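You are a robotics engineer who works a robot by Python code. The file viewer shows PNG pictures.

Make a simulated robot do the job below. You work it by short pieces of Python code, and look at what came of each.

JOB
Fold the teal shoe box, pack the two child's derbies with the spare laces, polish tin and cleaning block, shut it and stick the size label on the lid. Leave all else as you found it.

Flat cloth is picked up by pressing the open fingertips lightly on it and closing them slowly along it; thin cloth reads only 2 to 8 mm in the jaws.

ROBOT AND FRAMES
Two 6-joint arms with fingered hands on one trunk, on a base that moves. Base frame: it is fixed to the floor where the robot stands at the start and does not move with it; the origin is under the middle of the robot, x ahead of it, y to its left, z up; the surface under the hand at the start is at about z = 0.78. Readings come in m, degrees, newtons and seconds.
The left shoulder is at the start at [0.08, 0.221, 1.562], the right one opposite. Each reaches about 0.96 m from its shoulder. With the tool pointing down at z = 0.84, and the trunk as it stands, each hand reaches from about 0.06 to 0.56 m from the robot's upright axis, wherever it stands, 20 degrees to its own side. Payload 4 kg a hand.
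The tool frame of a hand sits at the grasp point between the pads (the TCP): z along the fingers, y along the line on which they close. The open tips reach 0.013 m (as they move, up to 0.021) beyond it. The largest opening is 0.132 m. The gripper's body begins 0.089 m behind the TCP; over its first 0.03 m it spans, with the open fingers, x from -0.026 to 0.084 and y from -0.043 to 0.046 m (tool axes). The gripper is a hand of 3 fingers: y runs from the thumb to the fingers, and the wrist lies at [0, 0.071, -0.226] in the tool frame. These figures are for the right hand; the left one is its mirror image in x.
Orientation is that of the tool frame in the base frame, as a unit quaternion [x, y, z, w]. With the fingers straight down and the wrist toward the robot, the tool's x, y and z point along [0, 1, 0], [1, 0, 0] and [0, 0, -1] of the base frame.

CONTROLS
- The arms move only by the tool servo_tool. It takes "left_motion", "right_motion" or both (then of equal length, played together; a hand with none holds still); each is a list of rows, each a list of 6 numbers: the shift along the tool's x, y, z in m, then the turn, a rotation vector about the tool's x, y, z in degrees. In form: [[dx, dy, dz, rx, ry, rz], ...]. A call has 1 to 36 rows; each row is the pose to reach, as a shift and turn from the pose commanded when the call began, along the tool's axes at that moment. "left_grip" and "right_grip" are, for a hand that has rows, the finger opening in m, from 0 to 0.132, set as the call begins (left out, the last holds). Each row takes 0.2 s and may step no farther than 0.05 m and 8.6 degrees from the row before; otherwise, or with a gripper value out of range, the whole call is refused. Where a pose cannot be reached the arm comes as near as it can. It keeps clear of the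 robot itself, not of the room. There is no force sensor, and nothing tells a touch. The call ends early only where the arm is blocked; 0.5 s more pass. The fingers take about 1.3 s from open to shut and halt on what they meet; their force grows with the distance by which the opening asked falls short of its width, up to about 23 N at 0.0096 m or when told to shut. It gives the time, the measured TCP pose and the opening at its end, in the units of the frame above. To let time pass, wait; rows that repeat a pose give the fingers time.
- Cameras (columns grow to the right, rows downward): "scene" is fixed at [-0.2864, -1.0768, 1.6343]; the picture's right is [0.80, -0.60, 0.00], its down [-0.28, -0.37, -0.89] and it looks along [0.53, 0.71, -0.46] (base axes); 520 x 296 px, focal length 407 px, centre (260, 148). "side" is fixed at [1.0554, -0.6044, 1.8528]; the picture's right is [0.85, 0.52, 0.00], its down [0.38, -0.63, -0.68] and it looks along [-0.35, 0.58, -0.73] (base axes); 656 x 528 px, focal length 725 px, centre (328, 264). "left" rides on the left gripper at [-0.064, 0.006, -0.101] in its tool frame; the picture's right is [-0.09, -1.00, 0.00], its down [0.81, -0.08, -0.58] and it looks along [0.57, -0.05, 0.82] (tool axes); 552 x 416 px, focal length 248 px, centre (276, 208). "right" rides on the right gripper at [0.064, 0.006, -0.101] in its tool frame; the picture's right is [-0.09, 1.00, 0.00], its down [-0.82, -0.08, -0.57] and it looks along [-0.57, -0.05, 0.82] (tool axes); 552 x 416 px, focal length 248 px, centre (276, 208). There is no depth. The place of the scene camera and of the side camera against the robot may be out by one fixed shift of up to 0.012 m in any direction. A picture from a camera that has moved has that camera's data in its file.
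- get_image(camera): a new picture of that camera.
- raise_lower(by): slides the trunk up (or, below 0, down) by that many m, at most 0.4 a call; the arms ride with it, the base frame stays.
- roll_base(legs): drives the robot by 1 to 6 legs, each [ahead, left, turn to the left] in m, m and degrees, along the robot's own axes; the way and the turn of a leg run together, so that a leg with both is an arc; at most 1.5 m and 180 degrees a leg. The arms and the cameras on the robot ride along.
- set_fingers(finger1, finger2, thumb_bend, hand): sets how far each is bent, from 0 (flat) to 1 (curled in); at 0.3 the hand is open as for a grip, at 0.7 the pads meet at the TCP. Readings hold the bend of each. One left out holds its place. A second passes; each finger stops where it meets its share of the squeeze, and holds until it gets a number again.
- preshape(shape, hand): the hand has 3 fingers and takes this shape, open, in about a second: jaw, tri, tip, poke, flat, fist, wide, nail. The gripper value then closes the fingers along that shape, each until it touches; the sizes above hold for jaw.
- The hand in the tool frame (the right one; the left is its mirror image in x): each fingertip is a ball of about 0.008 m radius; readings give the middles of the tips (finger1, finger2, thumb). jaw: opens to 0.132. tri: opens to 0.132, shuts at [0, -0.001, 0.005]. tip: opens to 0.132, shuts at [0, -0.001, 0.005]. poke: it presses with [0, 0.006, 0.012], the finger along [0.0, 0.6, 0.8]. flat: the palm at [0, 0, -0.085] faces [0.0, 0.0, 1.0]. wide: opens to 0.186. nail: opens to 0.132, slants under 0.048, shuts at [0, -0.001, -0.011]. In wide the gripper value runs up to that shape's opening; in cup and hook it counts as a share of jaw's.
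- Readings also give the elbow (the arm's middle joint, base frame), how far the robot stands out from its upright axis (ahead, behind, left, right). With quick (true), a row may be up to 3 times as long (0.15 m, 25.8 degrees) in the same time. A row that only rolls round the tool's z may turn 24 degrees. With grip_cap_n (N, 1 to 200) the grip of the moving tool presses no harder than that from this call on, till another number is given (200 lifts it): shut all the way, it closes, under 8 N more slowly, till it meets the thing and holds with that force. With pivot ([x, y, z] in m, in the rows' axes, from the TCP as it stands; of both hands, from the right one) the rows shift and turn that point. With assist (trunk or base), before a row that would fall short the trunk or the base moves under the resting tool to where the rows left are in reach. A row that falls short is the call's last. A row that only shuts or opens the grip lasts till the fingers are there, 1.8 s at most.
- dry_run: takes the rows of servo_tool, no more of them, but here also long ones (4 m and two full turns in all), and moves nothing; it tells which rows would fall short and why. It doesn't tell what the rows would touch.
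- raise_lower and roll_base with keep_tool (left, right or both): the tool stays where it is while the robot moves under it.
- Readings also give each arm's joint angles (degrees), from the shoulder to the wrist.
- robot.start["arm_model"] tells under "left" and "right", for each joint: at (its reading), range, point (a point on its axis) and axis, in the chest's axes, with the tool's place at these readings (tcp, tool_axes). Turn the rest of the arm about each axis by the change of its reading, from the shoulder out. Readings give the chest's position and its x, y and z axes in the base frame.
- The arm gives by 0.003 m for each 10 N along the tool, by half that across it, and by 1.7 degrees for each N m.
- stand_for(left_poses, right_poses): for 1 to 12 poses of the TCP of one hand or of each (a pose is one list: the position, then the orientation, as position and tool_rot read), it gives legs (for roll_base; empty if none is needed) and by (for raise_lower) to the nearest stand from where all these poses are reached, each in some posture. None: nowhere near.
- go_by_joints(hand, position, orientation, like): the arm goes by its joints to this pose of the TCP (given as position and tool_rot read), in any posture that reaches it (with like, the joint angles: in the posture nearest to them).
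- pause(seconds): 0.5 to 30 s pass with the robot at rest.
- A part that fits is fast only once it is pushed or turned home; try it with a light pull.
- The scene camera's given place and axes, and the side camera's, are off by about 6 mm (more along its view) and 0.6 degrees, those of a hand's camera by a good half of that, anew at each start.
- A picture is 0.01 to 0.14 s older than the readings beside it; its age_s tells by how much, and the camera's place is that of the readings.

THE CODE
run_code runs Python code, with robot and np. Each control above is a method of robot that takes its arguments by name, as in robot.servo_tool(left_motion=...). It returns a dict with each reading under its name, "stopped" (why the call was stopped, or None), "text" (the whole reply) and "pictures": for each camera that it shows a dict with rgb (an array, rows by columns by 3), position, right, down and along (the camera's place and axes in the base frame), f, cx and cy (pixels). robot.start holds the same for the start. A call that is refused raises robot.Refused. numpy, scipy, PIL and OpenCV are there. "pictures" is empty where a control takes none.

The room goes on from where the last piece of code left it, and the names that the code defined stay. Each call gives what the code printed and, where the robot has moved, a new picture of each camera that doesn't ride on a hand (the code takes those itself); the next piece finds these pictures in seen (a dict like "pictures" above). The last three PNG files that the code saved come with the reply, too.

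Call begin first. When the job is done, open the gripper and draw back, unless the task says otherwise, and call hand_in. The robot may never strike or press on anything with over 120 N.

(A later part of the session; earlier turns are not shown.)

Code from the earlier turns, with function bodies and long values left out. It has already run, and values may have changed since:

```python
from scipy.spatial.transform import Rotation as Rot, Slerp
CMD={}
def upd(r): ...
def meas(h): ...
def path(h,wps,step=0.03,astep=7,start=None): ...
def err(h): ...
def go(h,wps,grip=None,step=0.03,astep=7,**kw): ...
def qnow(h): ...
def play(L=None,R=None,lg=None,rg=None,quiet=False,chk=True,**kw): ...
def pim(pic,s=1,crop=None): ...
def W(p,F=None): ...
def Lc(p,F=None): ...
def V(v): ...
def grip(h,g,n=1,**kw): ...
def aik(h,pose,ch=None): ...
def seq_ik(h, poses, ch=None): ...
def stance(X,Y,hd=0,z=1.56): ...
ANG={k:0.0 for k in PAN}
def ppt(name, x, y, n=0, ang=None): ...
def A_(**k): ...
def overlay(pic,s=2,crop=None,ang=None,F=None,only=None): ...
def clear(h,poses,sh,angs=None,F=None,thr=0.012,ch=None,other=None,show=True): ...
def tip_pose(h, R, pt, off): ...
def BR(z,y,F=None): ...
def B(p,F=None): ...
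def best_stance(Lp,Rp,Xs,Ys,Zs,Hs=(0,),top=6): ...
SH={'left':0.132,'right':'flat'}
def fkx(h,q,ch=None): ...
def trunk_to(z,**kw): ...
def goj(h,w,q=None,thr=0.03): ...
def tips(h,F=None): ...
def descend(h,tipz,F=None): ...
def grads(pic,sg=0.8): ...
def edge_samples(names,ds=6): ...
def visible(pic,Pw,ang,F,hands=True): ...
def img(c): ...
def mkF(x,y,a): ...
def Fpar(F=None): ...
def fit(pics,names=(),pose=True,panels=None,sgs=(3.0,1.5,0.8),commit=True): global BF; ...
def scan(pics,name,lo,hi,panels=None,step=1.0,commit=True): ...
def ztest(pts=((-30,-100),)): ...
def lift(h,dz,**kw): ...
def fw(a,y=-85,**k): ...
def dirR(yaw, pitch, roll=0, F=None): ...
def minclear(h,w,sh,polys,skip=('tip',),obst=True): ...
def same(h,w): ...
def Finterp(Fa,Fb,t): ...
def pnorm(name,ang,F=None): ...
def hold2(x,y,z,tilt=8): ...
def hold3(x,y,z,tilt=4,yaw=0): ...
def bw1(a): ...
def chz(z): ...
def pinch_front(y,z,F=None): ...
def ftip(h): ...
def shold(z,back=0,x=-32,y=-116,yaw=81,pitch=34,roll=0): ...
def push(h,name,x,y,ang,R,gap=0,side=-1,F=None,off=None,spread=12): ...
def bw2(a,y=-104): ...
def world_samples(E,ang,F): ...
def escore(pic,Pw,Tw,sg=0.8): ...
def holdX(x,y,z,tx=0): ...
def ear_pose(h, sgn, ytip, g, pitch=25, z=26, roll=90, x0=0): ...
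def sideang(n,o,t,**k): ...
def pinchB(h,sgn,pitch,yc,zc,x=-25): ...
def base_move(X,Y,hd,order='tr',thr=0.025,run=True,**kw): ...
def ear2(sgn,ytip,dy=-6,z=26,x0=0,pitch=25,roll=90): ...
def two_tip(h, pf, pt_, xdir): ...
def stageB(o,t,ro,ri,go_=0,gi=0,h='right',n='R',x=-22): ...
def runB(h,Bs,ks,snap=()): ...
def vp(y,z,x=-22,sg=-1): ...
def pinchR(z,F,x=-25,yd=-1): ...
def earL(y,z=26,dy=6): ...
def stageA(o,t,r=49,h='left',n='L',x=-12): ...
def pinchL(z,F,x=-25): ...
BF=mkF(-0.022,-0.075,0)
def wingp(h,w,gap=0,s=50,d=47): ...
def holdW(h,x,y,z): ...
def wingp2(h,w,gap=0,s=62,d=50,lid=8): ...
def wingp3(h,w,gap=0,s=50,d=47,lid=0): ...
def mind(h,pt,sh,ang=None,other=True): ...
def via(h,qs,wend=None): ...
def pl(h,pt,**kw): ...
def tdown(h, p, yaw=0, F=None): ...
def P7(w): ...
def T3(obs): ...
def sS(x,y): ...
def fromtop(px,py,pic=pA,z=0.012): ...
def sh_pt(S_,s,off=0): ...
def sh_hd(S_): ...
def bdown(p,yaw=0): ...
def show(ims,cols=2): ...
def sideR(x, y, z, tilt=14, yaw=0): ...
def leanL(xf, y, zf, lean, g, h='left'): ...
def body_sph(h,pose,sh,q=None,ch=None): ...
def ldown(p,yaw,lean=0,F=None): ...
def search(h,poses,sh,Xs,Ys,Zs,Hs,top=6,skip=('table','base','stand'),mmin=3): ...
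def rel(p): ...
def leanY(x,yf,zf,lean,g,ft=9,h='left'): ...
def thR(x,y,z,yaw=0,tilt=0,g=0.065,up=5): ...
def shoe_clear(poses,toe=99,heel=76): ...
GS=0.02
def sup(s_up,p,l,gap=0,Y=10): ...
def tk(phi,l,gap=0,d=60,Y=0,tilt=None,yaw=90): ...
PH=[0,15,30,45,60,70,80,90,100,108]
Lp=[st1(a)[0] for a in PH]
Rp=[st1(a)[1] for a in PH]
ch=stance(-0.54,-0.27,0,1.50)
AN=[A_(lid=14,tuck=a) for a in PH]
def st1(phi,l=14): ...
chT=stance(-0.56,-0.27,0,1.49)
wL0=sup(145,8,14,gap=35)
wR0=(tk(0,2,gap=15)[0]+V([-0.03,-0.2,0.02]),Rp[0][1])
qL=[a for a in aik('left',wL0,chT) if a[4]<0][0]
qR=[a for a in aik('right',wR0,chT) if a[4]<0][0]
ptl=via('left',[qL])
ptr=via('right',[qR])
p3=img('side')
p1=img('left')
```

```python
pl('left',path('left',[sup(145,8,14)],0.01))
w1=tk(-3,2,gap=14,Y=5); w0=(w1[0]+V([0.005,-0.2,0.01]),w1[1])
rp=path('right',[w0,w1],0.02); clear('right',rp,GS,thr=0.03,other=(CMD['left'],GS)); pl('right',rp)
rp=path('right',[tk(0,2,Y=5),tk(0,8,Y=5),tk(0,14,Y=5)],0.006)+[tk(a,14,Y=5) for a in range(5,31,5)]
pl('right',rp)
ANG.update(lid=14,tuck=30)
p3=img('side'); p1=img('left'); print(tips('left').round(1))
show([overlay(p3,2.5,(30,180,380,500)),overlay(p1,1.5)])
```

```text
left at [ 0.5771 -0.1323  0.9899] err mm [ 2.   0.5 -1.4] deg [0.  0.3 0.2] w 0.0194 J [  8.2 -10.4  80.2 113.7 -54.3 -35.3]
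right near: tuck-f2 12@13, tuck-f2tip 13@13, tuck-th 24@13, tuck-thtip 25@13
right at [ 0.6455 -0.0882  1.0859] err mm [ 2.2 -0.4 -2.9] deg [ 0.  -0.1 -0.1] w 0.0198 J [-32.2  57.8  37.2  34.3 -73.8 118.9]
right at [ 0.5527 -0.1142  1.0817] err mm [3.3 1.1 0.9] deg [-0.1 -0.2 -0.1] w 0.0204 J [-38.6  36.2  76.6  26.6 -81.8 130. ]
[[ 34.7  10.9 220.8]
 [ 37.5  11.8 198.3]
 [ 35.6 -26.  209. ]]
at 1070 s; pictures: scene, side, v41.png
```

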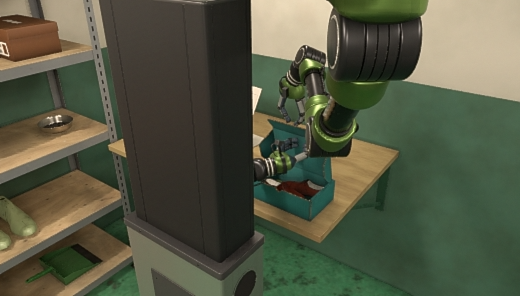

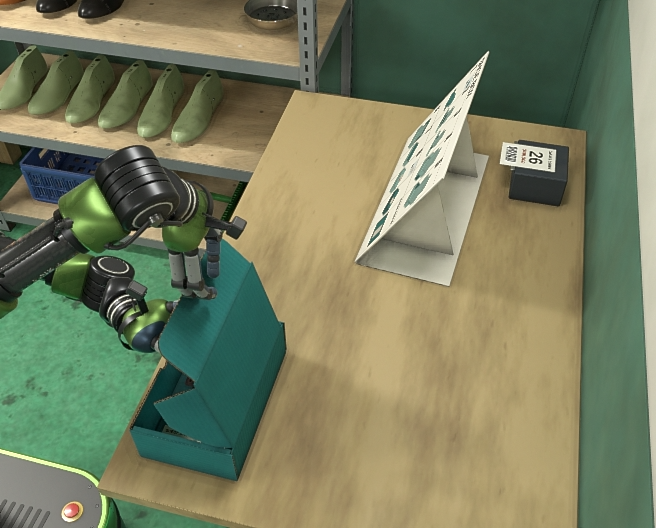

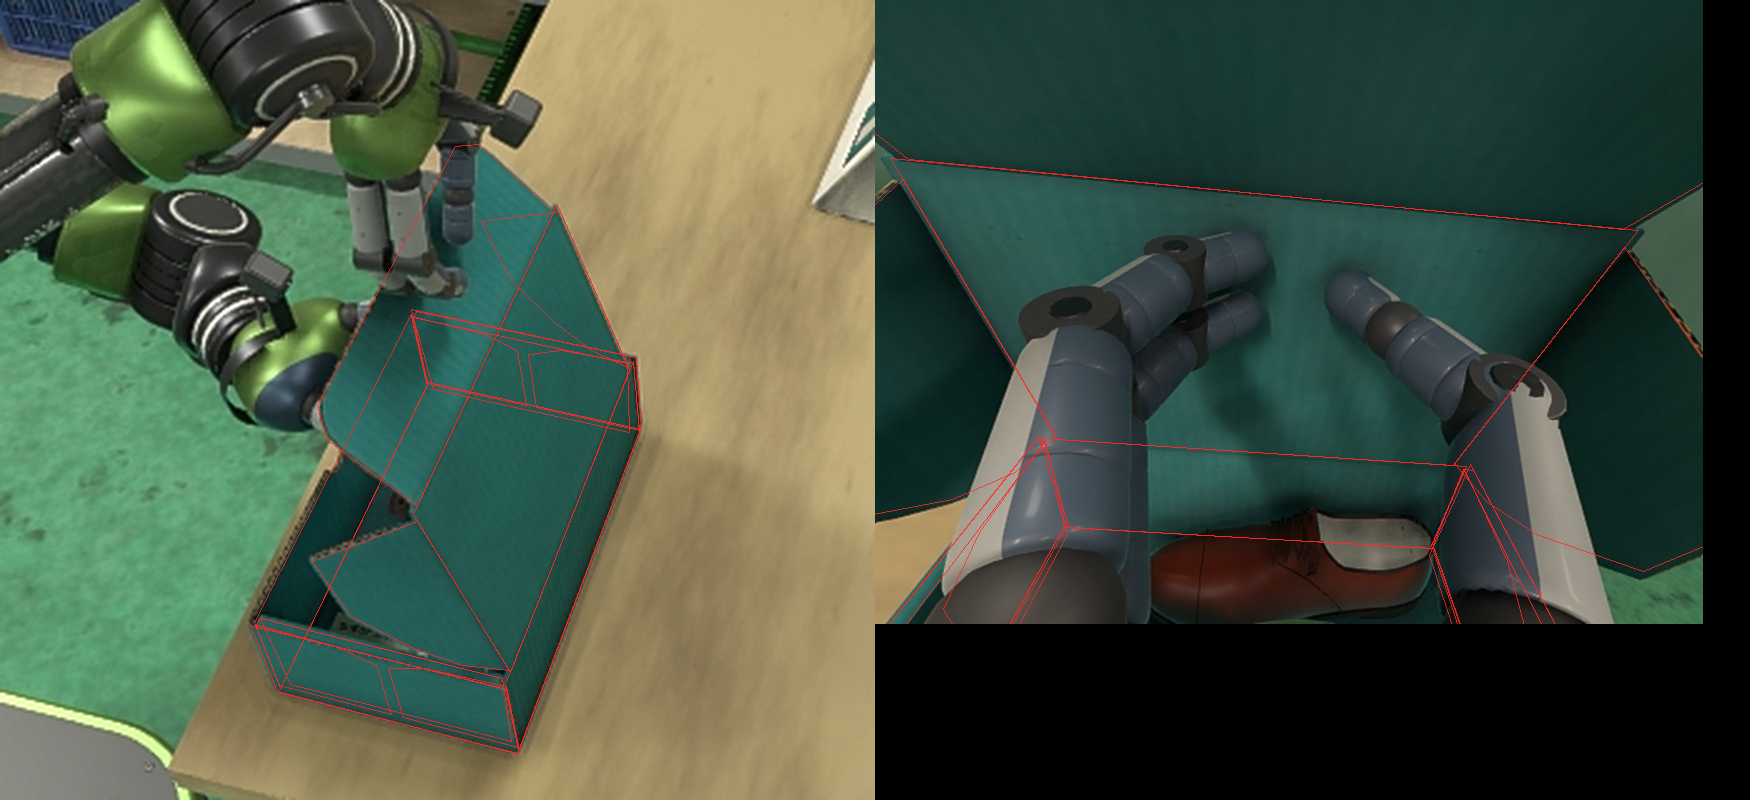

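```python
A=list(range(35,86,5))
play(L=[st1(a)[0] for a in A],R=[tk(a,14,Y=5) for a in A])
ANG.update(lid=14,tuck=85)
p3=img('side'); p1=img('left'); pc=img('scene'); print(tips('left').round(1),tips('right').round(1))
show([overlay(p3,2.5,(30,180,380,500)),overlay(pc,5,(230,70,370,230))])
```

```text
left at [ 0.5775 -0.1324  0.9826] err mm [-0.3 -0.4 -1.5] deg [-0.  -0.2  0.5] w 0.0199 J [  8.   -5.9  68.8 122.9 -61.4 -50.3]
right at [ 0.5186 -0.1238  1.0261] err mm [ 1.8  1.1 -0.3] deg [-0.1  0.1  0.1] w 0.0195 J [-44.9  23.2  86.4  16.4 -68.4 126.9]
[[ 38.5  13.1 213.3]
 [ 43.   11.3 191. ]
 [ 39.8 -26.4 201.4]] [[ -5.3  -0.2 243.3]
 [-28.    0.2 234.9]
 [-16.8  37.2 240. ]]
at 1073 s; pictures: scene, side, v42.png
```

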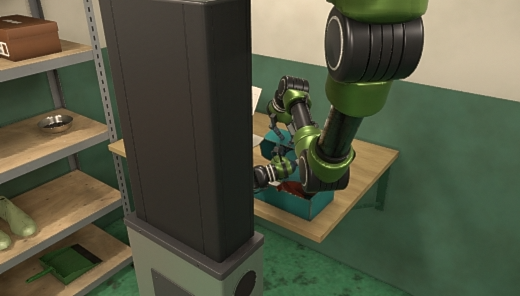

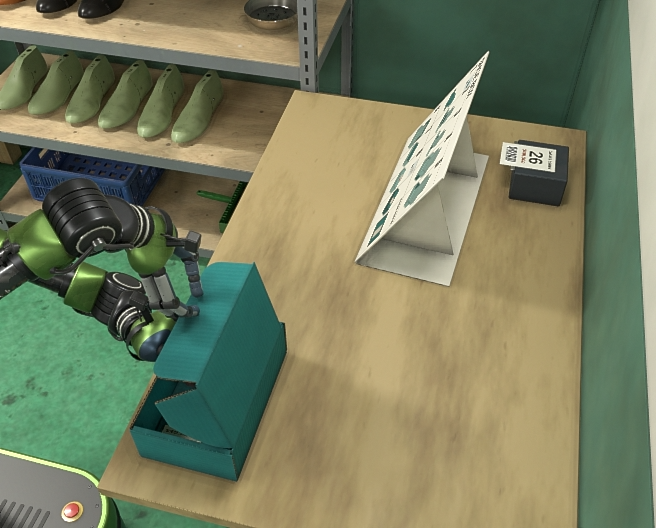

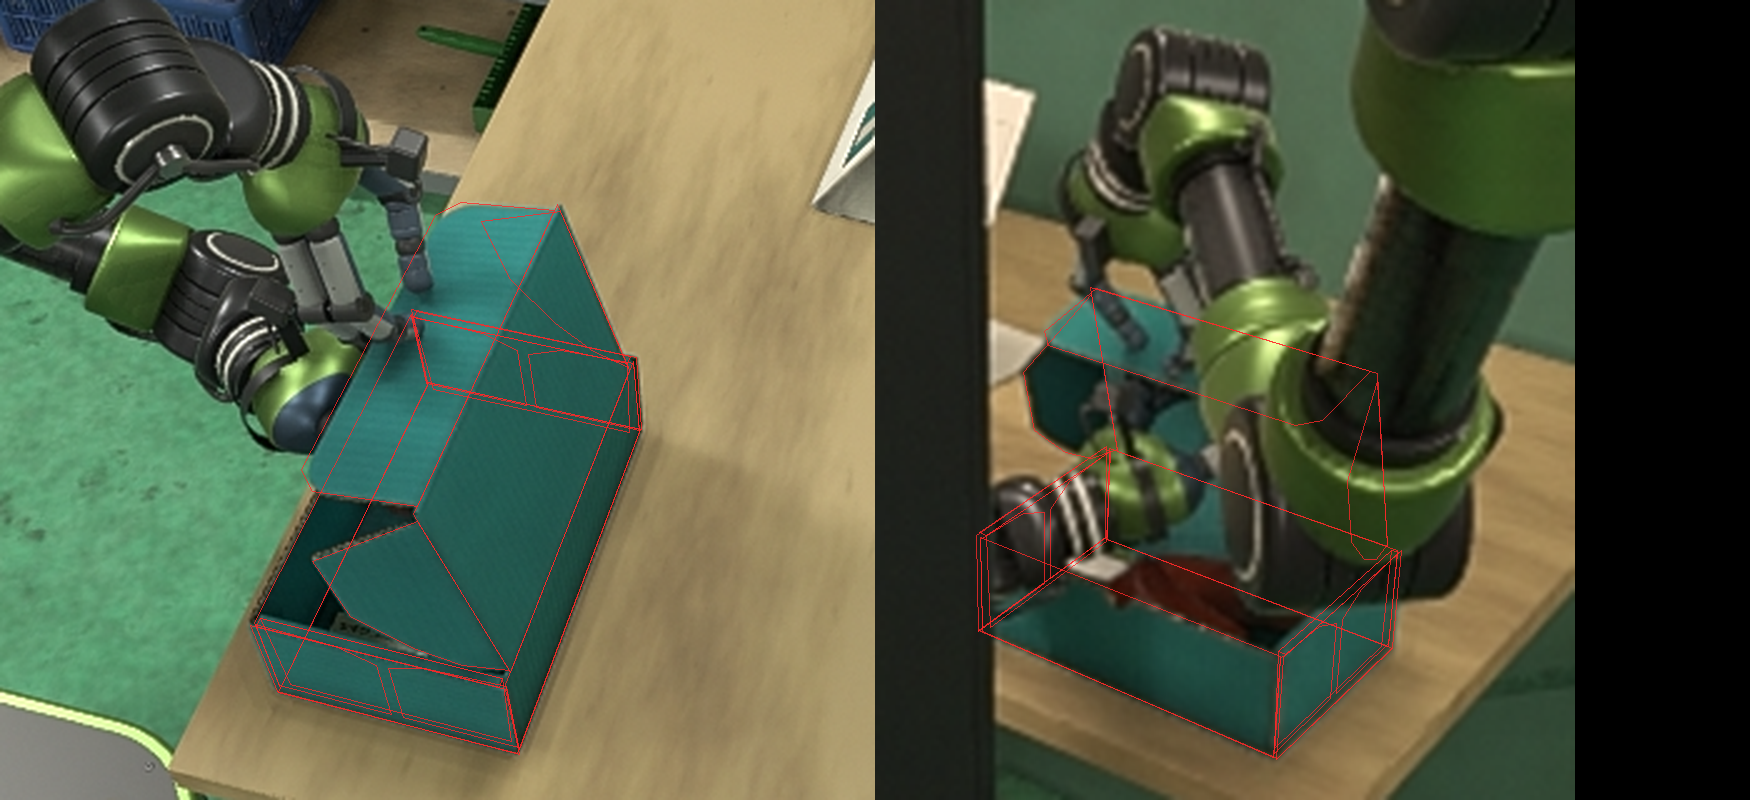

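```python
A=[89,93,97,101,105,108]
play(L=[st1(a)[0] for a in A],R=[tk(a,14,Y=5,d=np.interp(a,[85,97],[60,55])) for a in A])
ANG.update(lid=13,tuck=108)
p3=img('side'); fit([p3],('lid','tuck'),sgs=(2,1,0.8)); i1=overlay(p3,3,(80,220,320,500))
A=list(range(102,59,-6))
pl('right',[tk(a,14,Y=5,d=55) for a in A]+path('right',[tk(62,14,gap=35,Y=5,d=55)],0.01,start=tk(60,14,Y=5,d=55)))
ANG.update(lid=12,tuck=75)
p3=img('side'); fit([p3],('lid','tuck'),sgs=(3,1.5,0.8))
show([i1,overlay(p3,3,(80,220,320,500))])
```

```text
left at [ 0.5772 -0.1324  0.9761] err mm [-1.  -0.5  0.8] deg [0.2 0.  0.2] w 0.021 J [  7.8   0.8  53.3 129.6 -72.  -65. ]
right at [ 0.5263 -0.1211  1.0051] err mm [1.2 1.4 1.5] deg [-0.2 -0.3  0.1] w 0.0205 J [-46.2  20.3  85.1  12.4 -59.9 124.3]
pose [-16.2272 -78.2679  -1.3501] {'lid': np.float64(13.0), 'tuck': np.float64(107.7)}
right at [ 0.5385 -0.1209  1.085 ] err mm [ 1.2 -1.6 -1.2] deg [-0.1  0.4  0.2] w 0.0195 J [-41.5  30.8  85.6  20.9 -79.4 130.1]
pose [-16.0038 -78.5125  -1.2247] {'lid': np.float64(3.9), 'tuck': np.float64(71.1)}
at 1077 s; pictures: scene, side, v43.png
```

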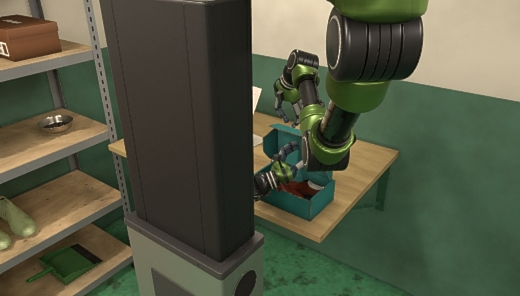

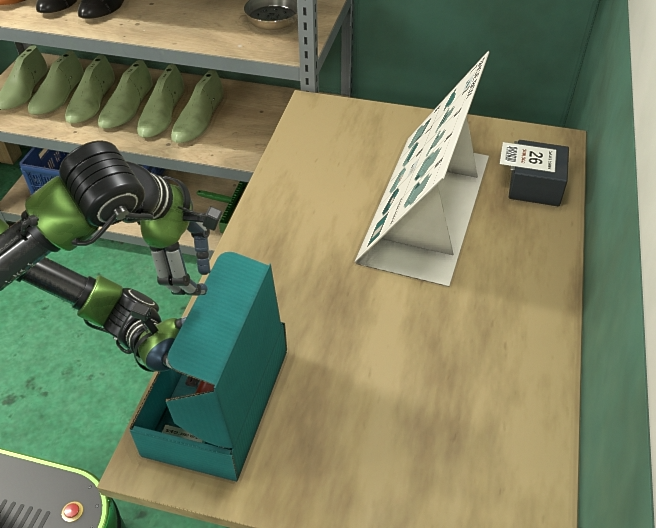

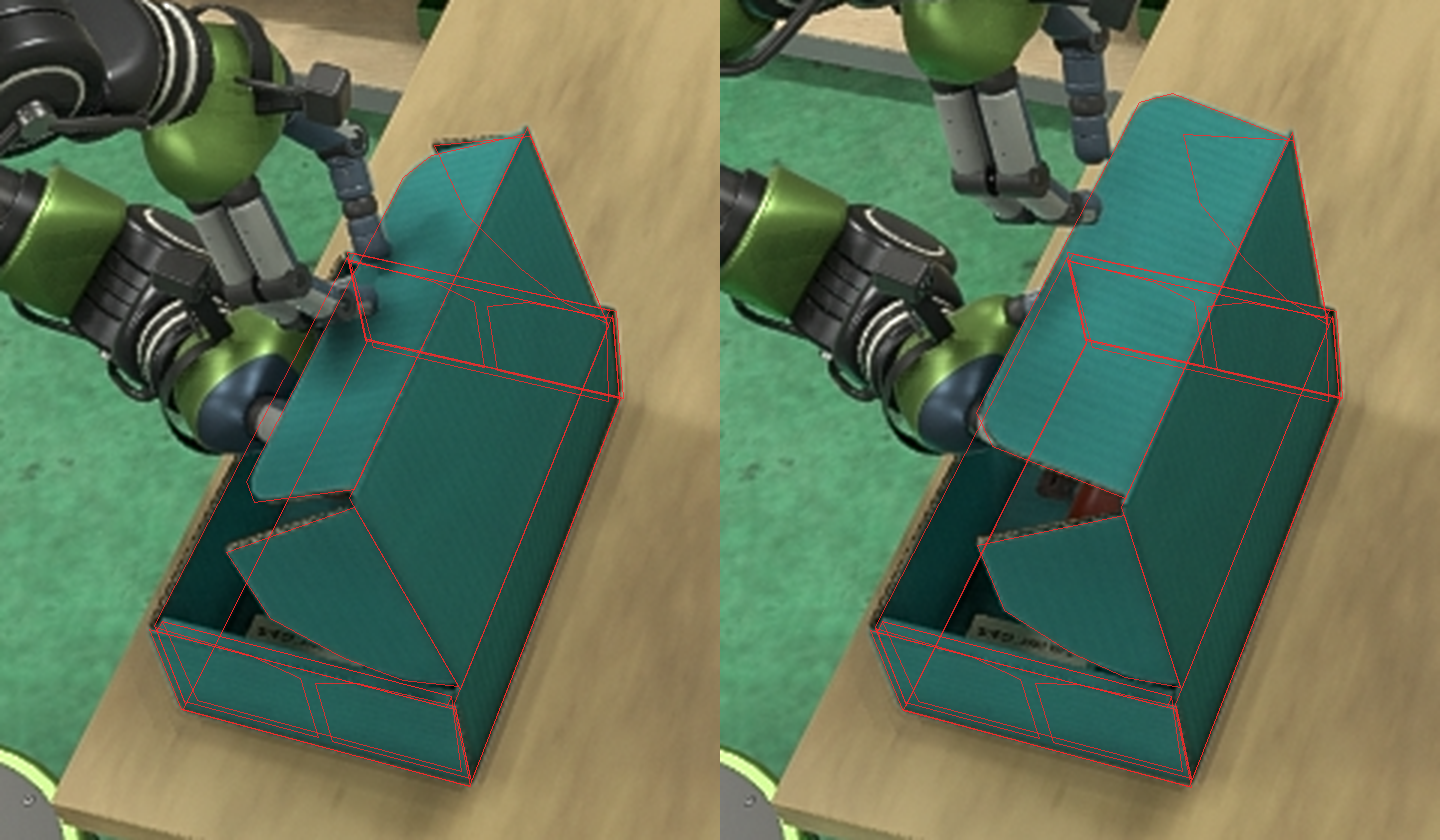

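```python
def lfront(x,z,p=0,Y=0):
    return (B([x,Y,z]),BR([np.cos(np.radians(p)),0,np.sin(np.radians(p))],[0,1,0]))
wW=lfront(-150,135,-12)
print([a.round() for a in aik('left',wW)])
rp=path('left',[lfront(-20,185,15),lfront(-100,170,0)],0.015); print(seq_ik('left',rp)); clear('left',rp,GS,thr=0.02,other=(CMD['right'],GS))
def lidp(l,s=135,gap=0,Y=5,tilt=None,yaw=90):
    t=np.interp(l,[0,30,90],[-5,0,5]) if tilt is None else tilt
    c,s_=np.cos(np.radians(yaw)),np.sin(np.radians(yaw))
    R=Rot.from_rotvec(BF['R'].apply([0,-1,0])*np.radians(t))*BR([0,0,-1],[-c,-s_,0])
    return push('right','lid',163.5+s,Y,A_(lid=l),R,gap=gap,off=np.array([0,0.012,0.005]))
LA=[4,20,40,62,90]
Rp=[lidp(a) for a in LA]+[lidp(62,s=45)]
Lp=[wW,lfront(-85,100,-20),lfront(-120,100,-20)]
o=best_stance(Lp,Rp,(-0.7,-0.64,-0.58,-0.52),(-0.3,-0.22,-0.14),(1.40,1.44,1.49),top=6)
```

```text
[array([ 28., -33.,  96., -89.,  67., 162.]), array([ 28., -33.,  96.,  91., -67., -18.])]
(np.float64(36.588720006694146), array([[  8.8098,  -2.4029,  58.2829, 127.4113, -70.2292, -61.0492],
       [  9.8221,  -5.7484,  63.1165, 125.1779, -68.6347, -57.3894],
       [ 10.9516,  -8.8578,  67.4547, 122.8103, -67.411 , -53.8068],
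       [ 12.2159, -11.7792,  71.4022, 120.3106, -66.5361, -50.2762],
       [ 13.1246, -14.6378,  75.2187, 117.9232, -65.3235, -46.7659],
       [ 14.1376, -17.3576,  78.7531, 115.4083, -64.3949, -43.2799],
       [ 15.2715, -19.9556,  82.0449, 112.7717, -63.7535, -39.8184],
       [ 16.5462, -22.4442,  85.124 , 110.02  , -63.4082, -36.3883],
       [ 17.9861, -24.8321,  88.0134, 107.1605, -63.3738, -33.0034],
       [ 19.6205, -27.1249,  90.7313, 104.2004, -63.6701, -29.6829]]))
left near: front-palm 15@0
[26.2  26.2  34.8  -0.52 -0.22  1.49  0.  ]
[25.1  29.8  25.1  -0.58 -0.22  1.44  0.  ]
[22.7  22.7  31.   -0.52 -0.3   1.44  0.  ]
[22.6  22.6  28.   -0.58 -0.22  1.4   0.  ]
[21.8  21.8  28.6  -0.52 -0.22  1.44  0.  ]
[21.6  21.6  32.5  -0.52 -0.3   1.4   0.  ]
at 1077 s; pictures: none, as the robot has not moved
```

```python
def elbow_ok(h,qs):
    out=[]
    for q in np.atleast_2d(qs):
        x=0.08+0.39*np.sin(np.radians(q[1]))*np.cos(np.radians(q[0])); y=0.221+0.39*np.sin(np.radians(q[1]))*np.sin(np.radians(q[0]))
        out.append(np.hypot(max(0,x+0.05),max(0,y-0.115)))
    return round(min(out)*1000)
print(elbow_ok('right',[[53.6,-25.6],[71,-25],[51,-13]][0]),elbow_ok('right',[71,-25]),elbow_ok('right',[51,-13]))
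wps=[lfront(-20,185,15),lfront(-70,175,-10),lfront(-115,170,-40),lfront(-150,140,-62),lfront(-85,100,-62)]
rp=path('left',wps,0.015)
for st in ((-0.5635,-0.27,1.49),(-0.56,-0.2,1.49),(-0.56,-0.15,1.5),(-0.52,-0.15,1.53)):
    ch=stance(st[0],st[1],0,st[2]); m,qs=seq_ik('left',rp,ch); mr,qr=seq_ik('right',Rp,ch); print(st,round(m),elbow_ok('left',qs),qs[-1].round(),round(mr))
clear('left',rp[:-5],GS,thr=0.02,other=(CMD['right'],GS))
```

```text
30 76 84
(-0.5635, -0.27, 1.49) 18 55 [ 10. -14. 104.  46. -77.  63.] -999
(-0.56, -0.2, 1.49) 17 117 [ -5. -15. 105.  43. -67.  74.] 31
(-0.56, -0.15, 1.5) 12 136 [-15. -14. 102.  39. -59.  81.] 32
(-0.52, -0.15, 1.53) 7 143 [-17. -19. 101.  41. -53.  79.] 33
left near: front-palm 15@0
at 1077 s; pictures: none, as the robot has not moved
```

```python
pl('left',path('left',wps[:3]+[lfront(-150,150,-62,-20)],0.015))
assert base_move(-0.55,-0.20,0)
go('left',[lfront(-150,140,-62,60)],step=0.02)
w1=lidp(4,gap=14)
rp=path('right',[(w1[0]+V([0.0,0,0.085]),w1[1]),w1],0.015); clear('right',rp,GS,thr=0.03,other=(CMD['left'],GS)); pl('right',rp)
rp=path('right',[lidp(4)],0.005)+[lidp(a) for a in range(6,23,2)]
clear('right',rp[-1:],GS,angs=A_(lid=22),thr=0.02)
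pl('right',rp); ANG['lid']=22
p3=img('side'); fit([p3],('lid','wR'),sgs=(2,1,0.8)); print(err('right'))
show([overlay(p3,3,(80,220,320,500)),pim(p3,8,(150,395,255,490))])
```

```text
STOP/SHORT: None | ["left hand out of reach, approached as far as the arm can: row 8 (row 8: the arm would meet the robot's body; short by 0.005 m and 2.0 degrees)", "left joints allow a turn about the tool's z of: [260.0, -70.0]"]
left (array([0.077 , 0.0446, 0.0255]), array([ 14.7863, -52.2653,  -0.2018]))
Traceback (most recent call last):
  File "code202", line 1, in <module>
    pl('left',path('left',wps[:3]+[lfront(-150,150,-62,-20)],0.015))
    ~~^^^^^^^^^^^^^^^^^^^^^^^^^^^^^^^^^^^^^^^^^^^^^^^^^^^^^^^^^^^^^^
  File "code121", line 6, in pl
    def pl(h,pt,**kw): return play(**{'L' if h=='left' else 'R':pt},**kw)
                              ~~~~^^^^^^^^^^^^^^^^^^^^^^^^^^^^^^^^^^^^^^^
  File "code5", line 65, in play
    raise RuntimeError('move ended early')
RuntimeError: move ended early
at 1079 s; pictures: scene, side
```

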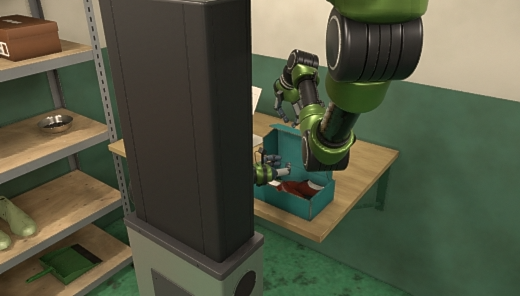

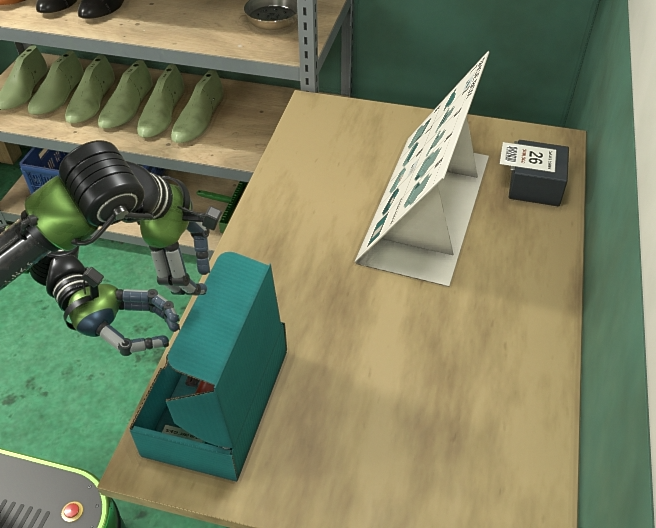

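```python
print(Lc(meas('left')[0],BF),qnow('left'),elbow_ok('left',qnow('left')))
assert base_move(-0.575,-0.20,0)
print(Lc(meas('left')[0],BF))
rp=path('left',[lfront(-110,172,-40,50),lfront(-150,140,-62,30)],0.015); m,qs=seq_ik('left',rp); print(m,[elbow_ok('left',q) for q in qs]); clear('left',rp,GS,thr=0.02,other=(CMD['right'],GS))
print(seq_ik('right',[lidp(4,gap=14)]+Rp)[0])
```

```text
[-0.0638  0.0019  0.1755] [ 15.9 -25.2  96.4  95.3 -56.9 -13.9] 61
base [-0.5726 -0.2027  0.7073] [0.0456, -0.4193, 16.5]
[-0.0762  0.0676  0.175 ]
18.12562709889471 [60, 62, 65, 70, 75, 81, 86, 91, 96]
left near: 
6.7184880231963575
at 1081 s; pictures: scene, side
```

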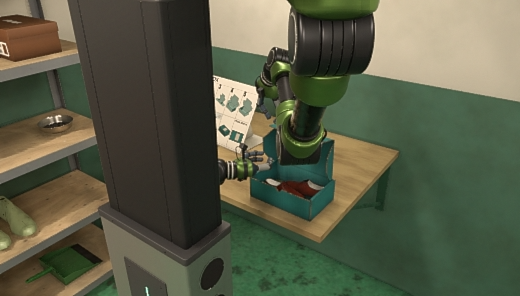

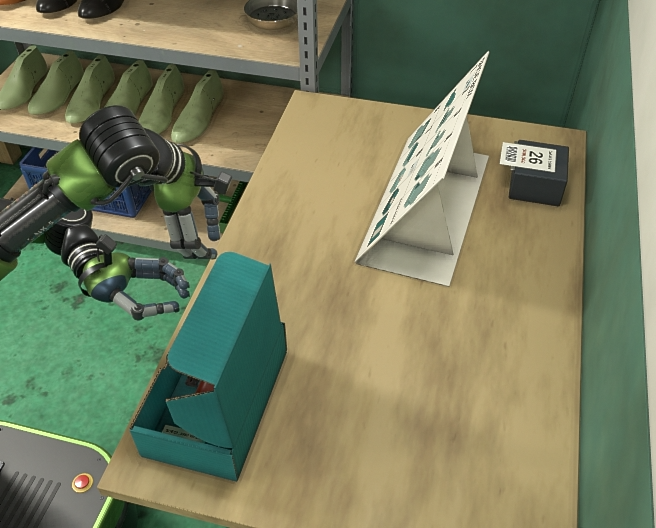

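```python
pl('left',path('left',[lfront(-100,172,-40,50),lfront(-165,150,-64,10)],0.015))
assert base_move(-0.545,-0.19,0)
w1=lidp(4,gap=14)
rp=path('right',[(w1[0]+V([0.0,0,0.075]),w1[1]),w1],0.015); clear('right',rp,GS,thr=0.03,other=(CMD['left'],GS)); pl('right',rp)
rp=path('right',[lidp(4)],0.005)+[lidp(a) for a in range(6,23,2)]
clear('right',rp[-1:],GS,angs=A_(lid=22),thr=0.02)
pl('right',rp); ANG['lid']=22
p3=img('side'); fit([p3],('lid','wR'),sgs=(2,1,0.8)); print(err('right'))
show([overlay(p3,3,(80,220,320,500)),pim(p3,8,(150,395,255,490))])
```

```text
left at [ 0.3798 -0.1687  0.9339] err mm [-0.9  2.5  1.9] deg [-0.1 -0.  -0. ] w 0.021 J [ -2.  -26.1 122.4  41.4 -73.9  77.9]
sweep near {('right', 'tuck', 'f2tip'): np.float64(0.025)}
Traceback (most recent call last):
  File "code204", line 2, in <module>
    assert base_move(-0.545,-0.19,0)
           ~~~~~~~~~^^^^^^^^^^^^^^^^
AssertionError
at 1084 s; pictures: scene, side
```

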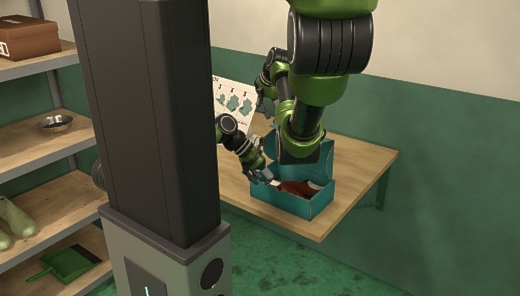

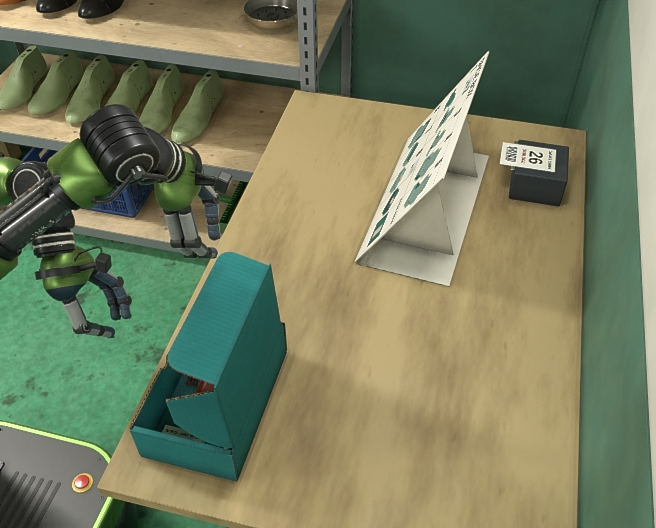

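```python
assert base_move(-0.545,-0.195,0,thr=0.018)
w1=lidp(4,gap=14)
rp=path('right',[(w1[0]+V([0.0,0,0.075]),w1[1]),w1],0.015); clear('right',rp,GS,thr=0.03,other=(CMD['left'],GS)); pl('right',rp)
rp=path('right',[lidp(4)],0.005)+[lidp(a) for a in range(6,23,2)]
clear('right',rp[-1:],GS,angs=A_(lid=22),thr=0.02)
pl('right',rp); ANG['lid']=22
p3=img('side'); fit([p3],('lid','wR'),sgs=(2,1,0.8)); print(err('right'))
show([overlay(p3,3,(80,220,320,500)),pim(p3,8,(150,395,255,490))])
```

```text
base [-0.5464 -0.1913  0.7071] [0.0671, -0.3993, 16.5]
right near: lid-f2tip 13@12, lid-f2 14@12, tuck-f2 15@12, tuck-f2tip 15@11, lid-thtip 26@12, lid-th 26@12, tuck-thtip 27@11, tuck-th 27@12
right at [ 0.6416 -0.0906  1.0063] err mm [ 1.3 -0.2 -1.3] deg [-0.1  0.2  0.1] w 0.0195 J [-26.3  46.   46.3  37.8 -77.9 115.3]
right near: lid-f2tip -0@0, lid-f2 2@0, tuck-f2 6@0, tuck-f2tip 11@0, lid-thtip 11@0, lid-th 14@0, tuck-th 18@0
right at [ 0.5865 -0.1062  1.0011] err mm [ 1.7 -0.1 -2.1] deg [-0.2  0.3  0.1] w 0.02 J [-29.5  33.2  68.4  34.9 -81.8 121.8]
pose [-29.1917 -77.0929  -1.2146] {'lid': np.float64(15.9), 'wR': np.float64(77.6)}
(array([ 0.0017, -0.0001, -0.0021]), array([-0.1974,  0.2596,  0.0563]))
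at 1092 s; pictures: scene, side, v44.png
```

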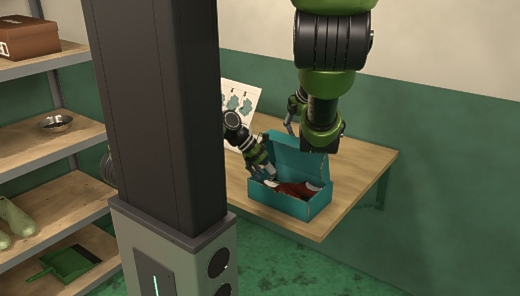

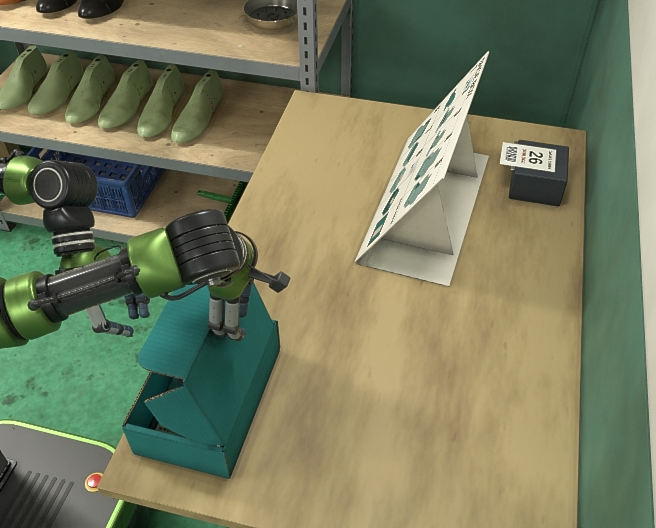

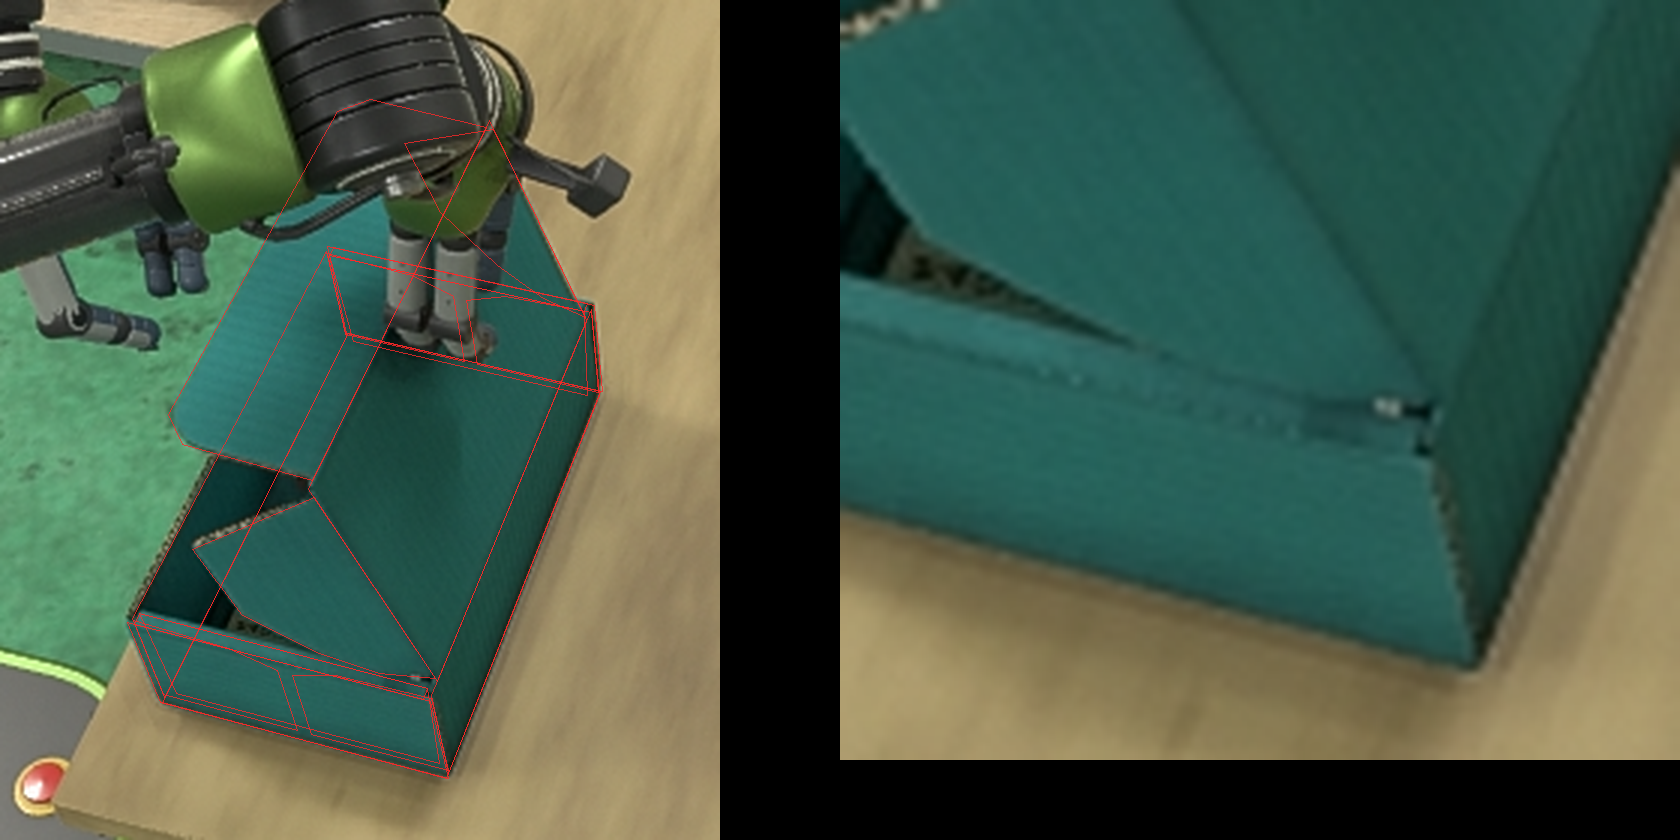

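```python
pl('right',[lidp(a) for a in (14,12,10,8,6,4,2)]+path('right',[lidp(2,gap=12)],0.006,start=lidp(2)))
w1=lidp(2,gap=12); go('right',[(w1[0]+V([0,0,0.08]),w1[1])],step=0.02)
ANG['lid']=6
p3=img('side'); fit([p3],('lid','wR','tuck'),sgs=(2,1,0.8))
def clap(h,l,gap=0,s=112,d=20,w=90,tw=0):
    sg=1 if h=='left' else -1; n='wL' if h=='left' else 'wR'
    R=Rot.from_rotvec(BF['R'].apply([0,-1,0])*np.radians(l*0+max(l-8,-8)*0.85))*dirR(-sg*(90+tw),10,0)
    return tip_pose(h,R,W(ppt(n,163.5+s,sg*(117+d),-(9.5+gap),A_(lid=l,**{n:w})),BF),np.array([0,0.023,0.016]))
LA=[5,20,35,50]
Lp=[clap('left',5,gap=35)]+[clap('left',a) for a in LA]; Rp=[clap('right',5,gap=35)]+[clap('right',a) for a in LA]
print([(Lc(w[0],BF)*1000).round() for w in Lp])
o=best_stance(Lp,Rp,(-0.54,-0.48,-0.42),(-0.1,-0.078),(1.36,1.4,1.44,1.48),top=6)
show([overlay(p3,3,(80,220,320,500))])
```

```text
right at [ 0.6313 -0.0906  1.0059] err mm [ 1.3  1.5 -0.7] deg [ 0.   0.2 -0.3] w 0.0195 J [-26.8  44.2  49.4  37.7 -78.9 116.9]
right at [ 0.6321 -0.0898  1.0865] err mm [ 2.1  2.3 -0.1] deg [ 0.   0.2 -0.3] w 0.0195 J [-26.8  45.4  60.8  36.9 -88.8 124.5]
pose [-28.7179 -77.1876  -1.1433] {'lid': np.float64(4.0), 'wR': np.float64(77.2), 'tuck': np.float64(69.9)}
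[array([ 50., 181., 173.]), array([ 50., 146., 173.]), array([ 27., 146., 162.]), array([  8., 146., 145.]), array([ -6., 146., 124.])]
[17.7   18.1   17.7   -0.54  -0.078  1.48   0.   ]
[17.6  17.6  18.5  -0.54 -0.1   1.48  0.  ]
[12.4   12.4   12.6   -0.48  -0.078  1.48   0.   ]
[11.7   11.9   11.7   -0.54  -0.078  1.44   0.   ]
[11.4  11.4  13.9  -0.48 -0.1   1.48  0.  ]
[11.2  11.2  12.7  -0.54 -0.1   1.44  0.  ]
at 1096 s; pictures: scene, side, v45.png
```

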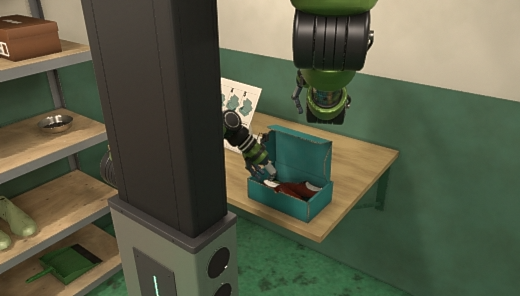

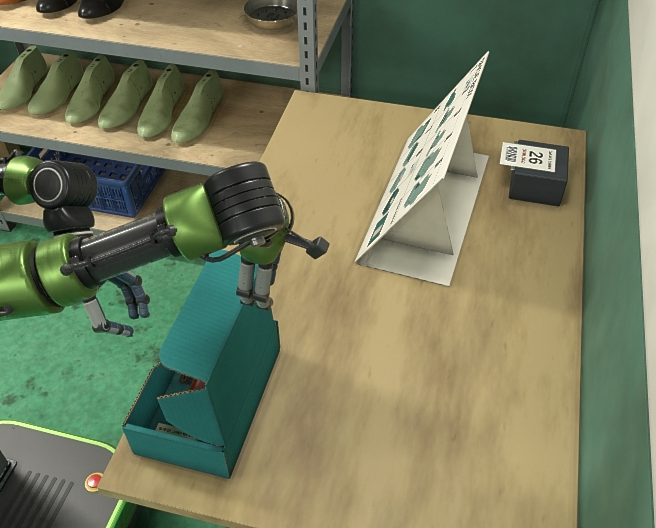

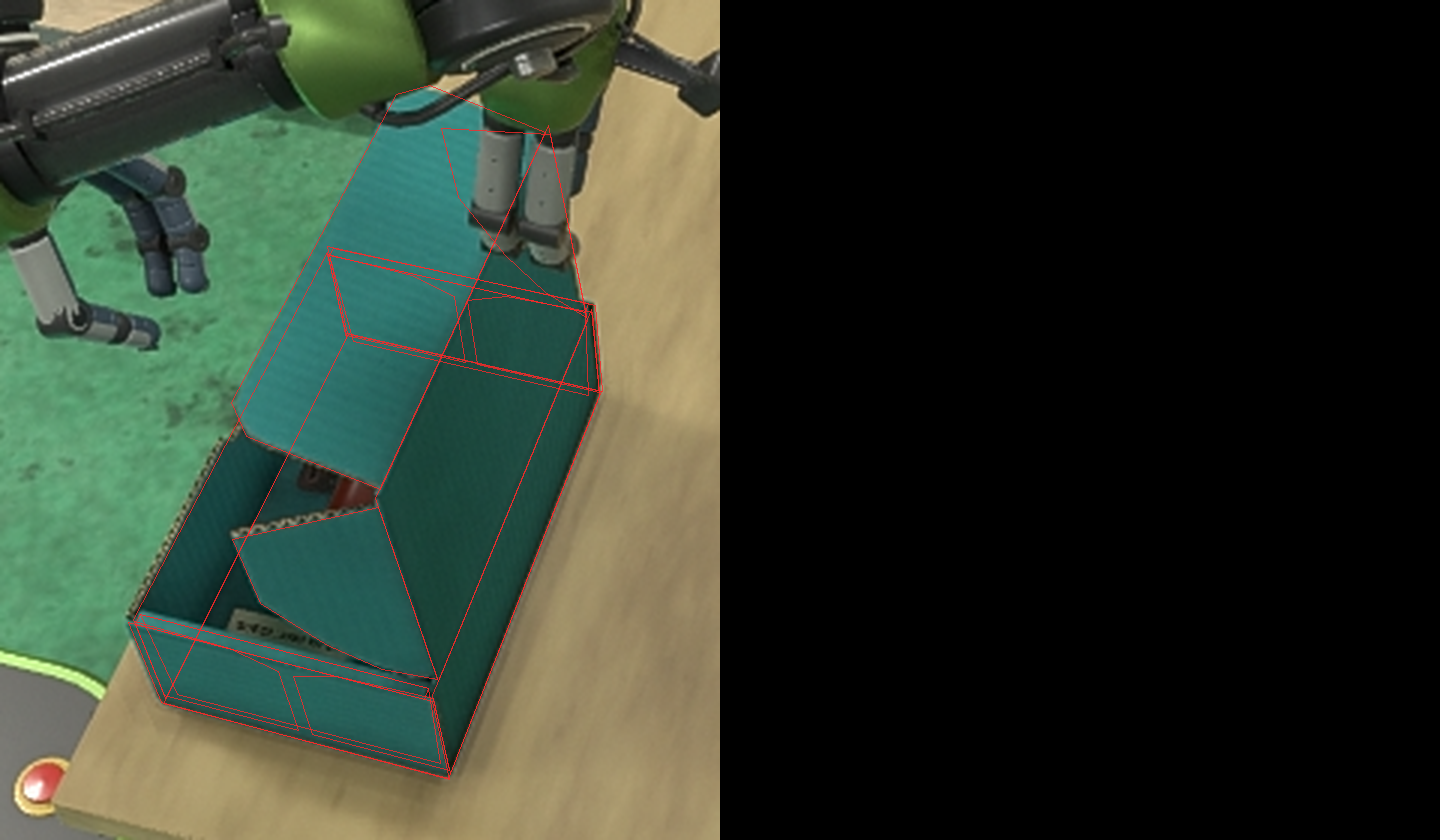

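```python
assert base_move(-0.78,-0.085,0,thr=0.02)
trunk_to(1.48)
for h in ('left','right'): upd(robot.preshape(shape='flat',hand=h)); SH[h]='flat'
chT=stance(-0.53,-0.085,0,1.48)
Q={}
for h in ('left','right'):
    P=[clap(h,5,gap=45)]+[clap(h,a) for a in LA]
    sols=[[a for a in aik(h,w,chT) if a[4]<0][0] for w in P]; print(h,np.array(sols).round()); Q[h]=sols[0]
    clear(h,P,'flat',angs=[A_()]+[A_(lid=a,wL=90,wR=90) for a in LA],thr=0.03,ch=chT)
    pt=via(h,[Q[h]]); print(mind(h,pt,'flat'),len(pt),qnow(h))
```

```text
base [-0.7766 -0.0831  0.7074] [-0.1836, -0.3661, 16.9]
trunk 1.4803 None
left [[  21.   25.   56.   36.  -98. -112.]
 [  16.   22.   60.   37.  -97. -107.]
 [  18.   14.   70.   41.  -90. -115.]
 [  20.    8.   73.   46.  -81. -127.]
 [  22.    4.   72.   53.  -73. -142.]]
left near: wL-f1tip -0@2, wL-f2tip -0@2, lid-f2tip 3@1, wL-f1 8@2, wL-f2 8@2, lid-f2 9@4, wL-thtip 14@2, lid-thtip 21@4, wL-th 23@2, lid-f1tip 23@4, lid-f1 25@4, lid-th 28@1
(np.float64(0.06614738077916435), ('outL', 'f2tip')) 25 [ -1.9 -26.4 122.6  41.5 -74.   77.9]
right [[  20.   21.   62.   37.  -98. -107.]
 [  15.   18.   66.   38.  -96. -103.]
 [  16.   11.   74.   41.  -88. -111.]
 [  18.    5.   78.   45.  -79. -123.]
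 [  20.    1.   76.   53.  -70. -138.]]
right near: wR-f2tip -0@3, wR-f1tip -0@3, lid-f2tip 3@1, wR-f1 8@3, wR-f2 8@1, lid-f2 9@4, wR-thtip 14@1, lid-thtip 21@4, wR-th 23@1, lid-f1tip 23@4, lid-f1 25@4, lid-th 28@1
(np.float64(-0.0106154361567588), ('tuck', 'f1')) 29 [-26.9  45.4  60.9  36.9 -88.8 124.6]
at 1101 s; pictures: scene, side
```

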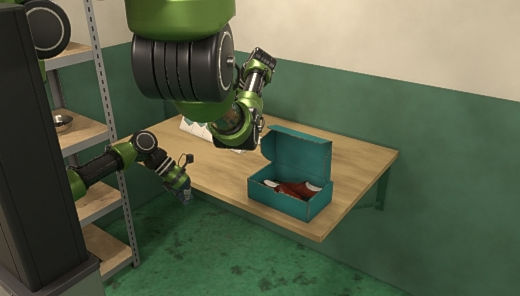

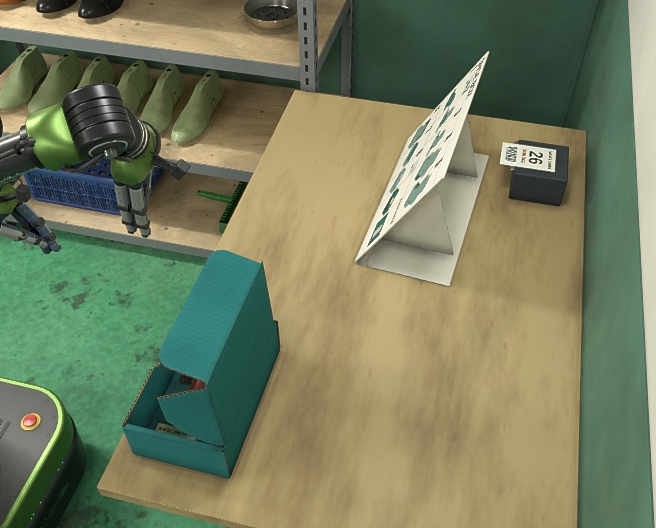

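```python
pt=via('right',[[25,10,100,37,-95,110],[28,10,90,37,-98,-60],Q['right']]); d=mind('right',pt,'flat'); print(d,len(pt)); assert d[0]>0.05
for i in range(0,len(pt),14): pl('right',pt[i:i+14],chk=False,quiet=i+14<len(pt))
pt=via('left',[[15,-5,105,38,-90,60],[26,10,85,37,-98,-60],Q['left']]); d=mind('left',pt,'flat'); print(d,len(pt)); assert d[0]>0.05
for i in range(0,len(pt),14): pl('left',pt[i:i+14],chk=False,quiet=i+14<len(pt))
assert base_move(-0.53,-0.085,0)
play(L=path('left',[clap('left',4,gap=20)],0.01),R=path('right',[clap('right',4,gap=20)],0.01))
print(tips('left').round(1),tips('right').round(1))
p3=img('side'); pl_=img('left'); pr_=img('right')
show([overlay(p3,2.2,(60,180,340,528)),overlay(pl_,1.2),overlay(pr_,1.2)],3)
```

```text
(np.float64(0.0666427669421327), ('tuck', 'f1')) 49
right at [ 0.3967 -0.3809  0.9528] err mm [ 0.4  1.  -2.1] deg [ 0.2 -0.1 -0. ] w 0.0 J [  20.    20.1   63.3   37.2  -98.6 -107.4]
(0.1, None) 30
left at [ 0.2948 -0.014   0.9564] err mm [1.  1.  1.4] deg [-0.1 -0.1 -0.2] w 0.0002 J [  21.1   24.    57.7   36.3  -99.3 -111. ]
base [-0.5289 -0.0838  0.6985] [0.0484, -0.2909, 16.9]
left at [0.5326 0.0362 0.9579] err mm [-1.6  0.4  1.9] deg [-0.1 -0.1  0.1] w 0.0002 J [  18.8   22.1   61.    36.8  -99.2 -107.7]
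right at [ 0.6254 -0.2846  0.956 ] err mm [ 0.1 -0.7  0. ] deg [-0.2 -0.1 -0. ] w 0.0 J [  17.4   19.2   65.3   37.7  -98.4 -104.2]
[[ 39.8 147.5 197.6]
 [ 63.3 147.2 195.4]
 [ 51.8 162.5 198.4]] [[  40.9 -147.3  196.3]
 [  65.5 -146.9  194.3]
 [  53.  -160.2  195. ]]
at 1125 s; pictures: scene, side, v46.png
```

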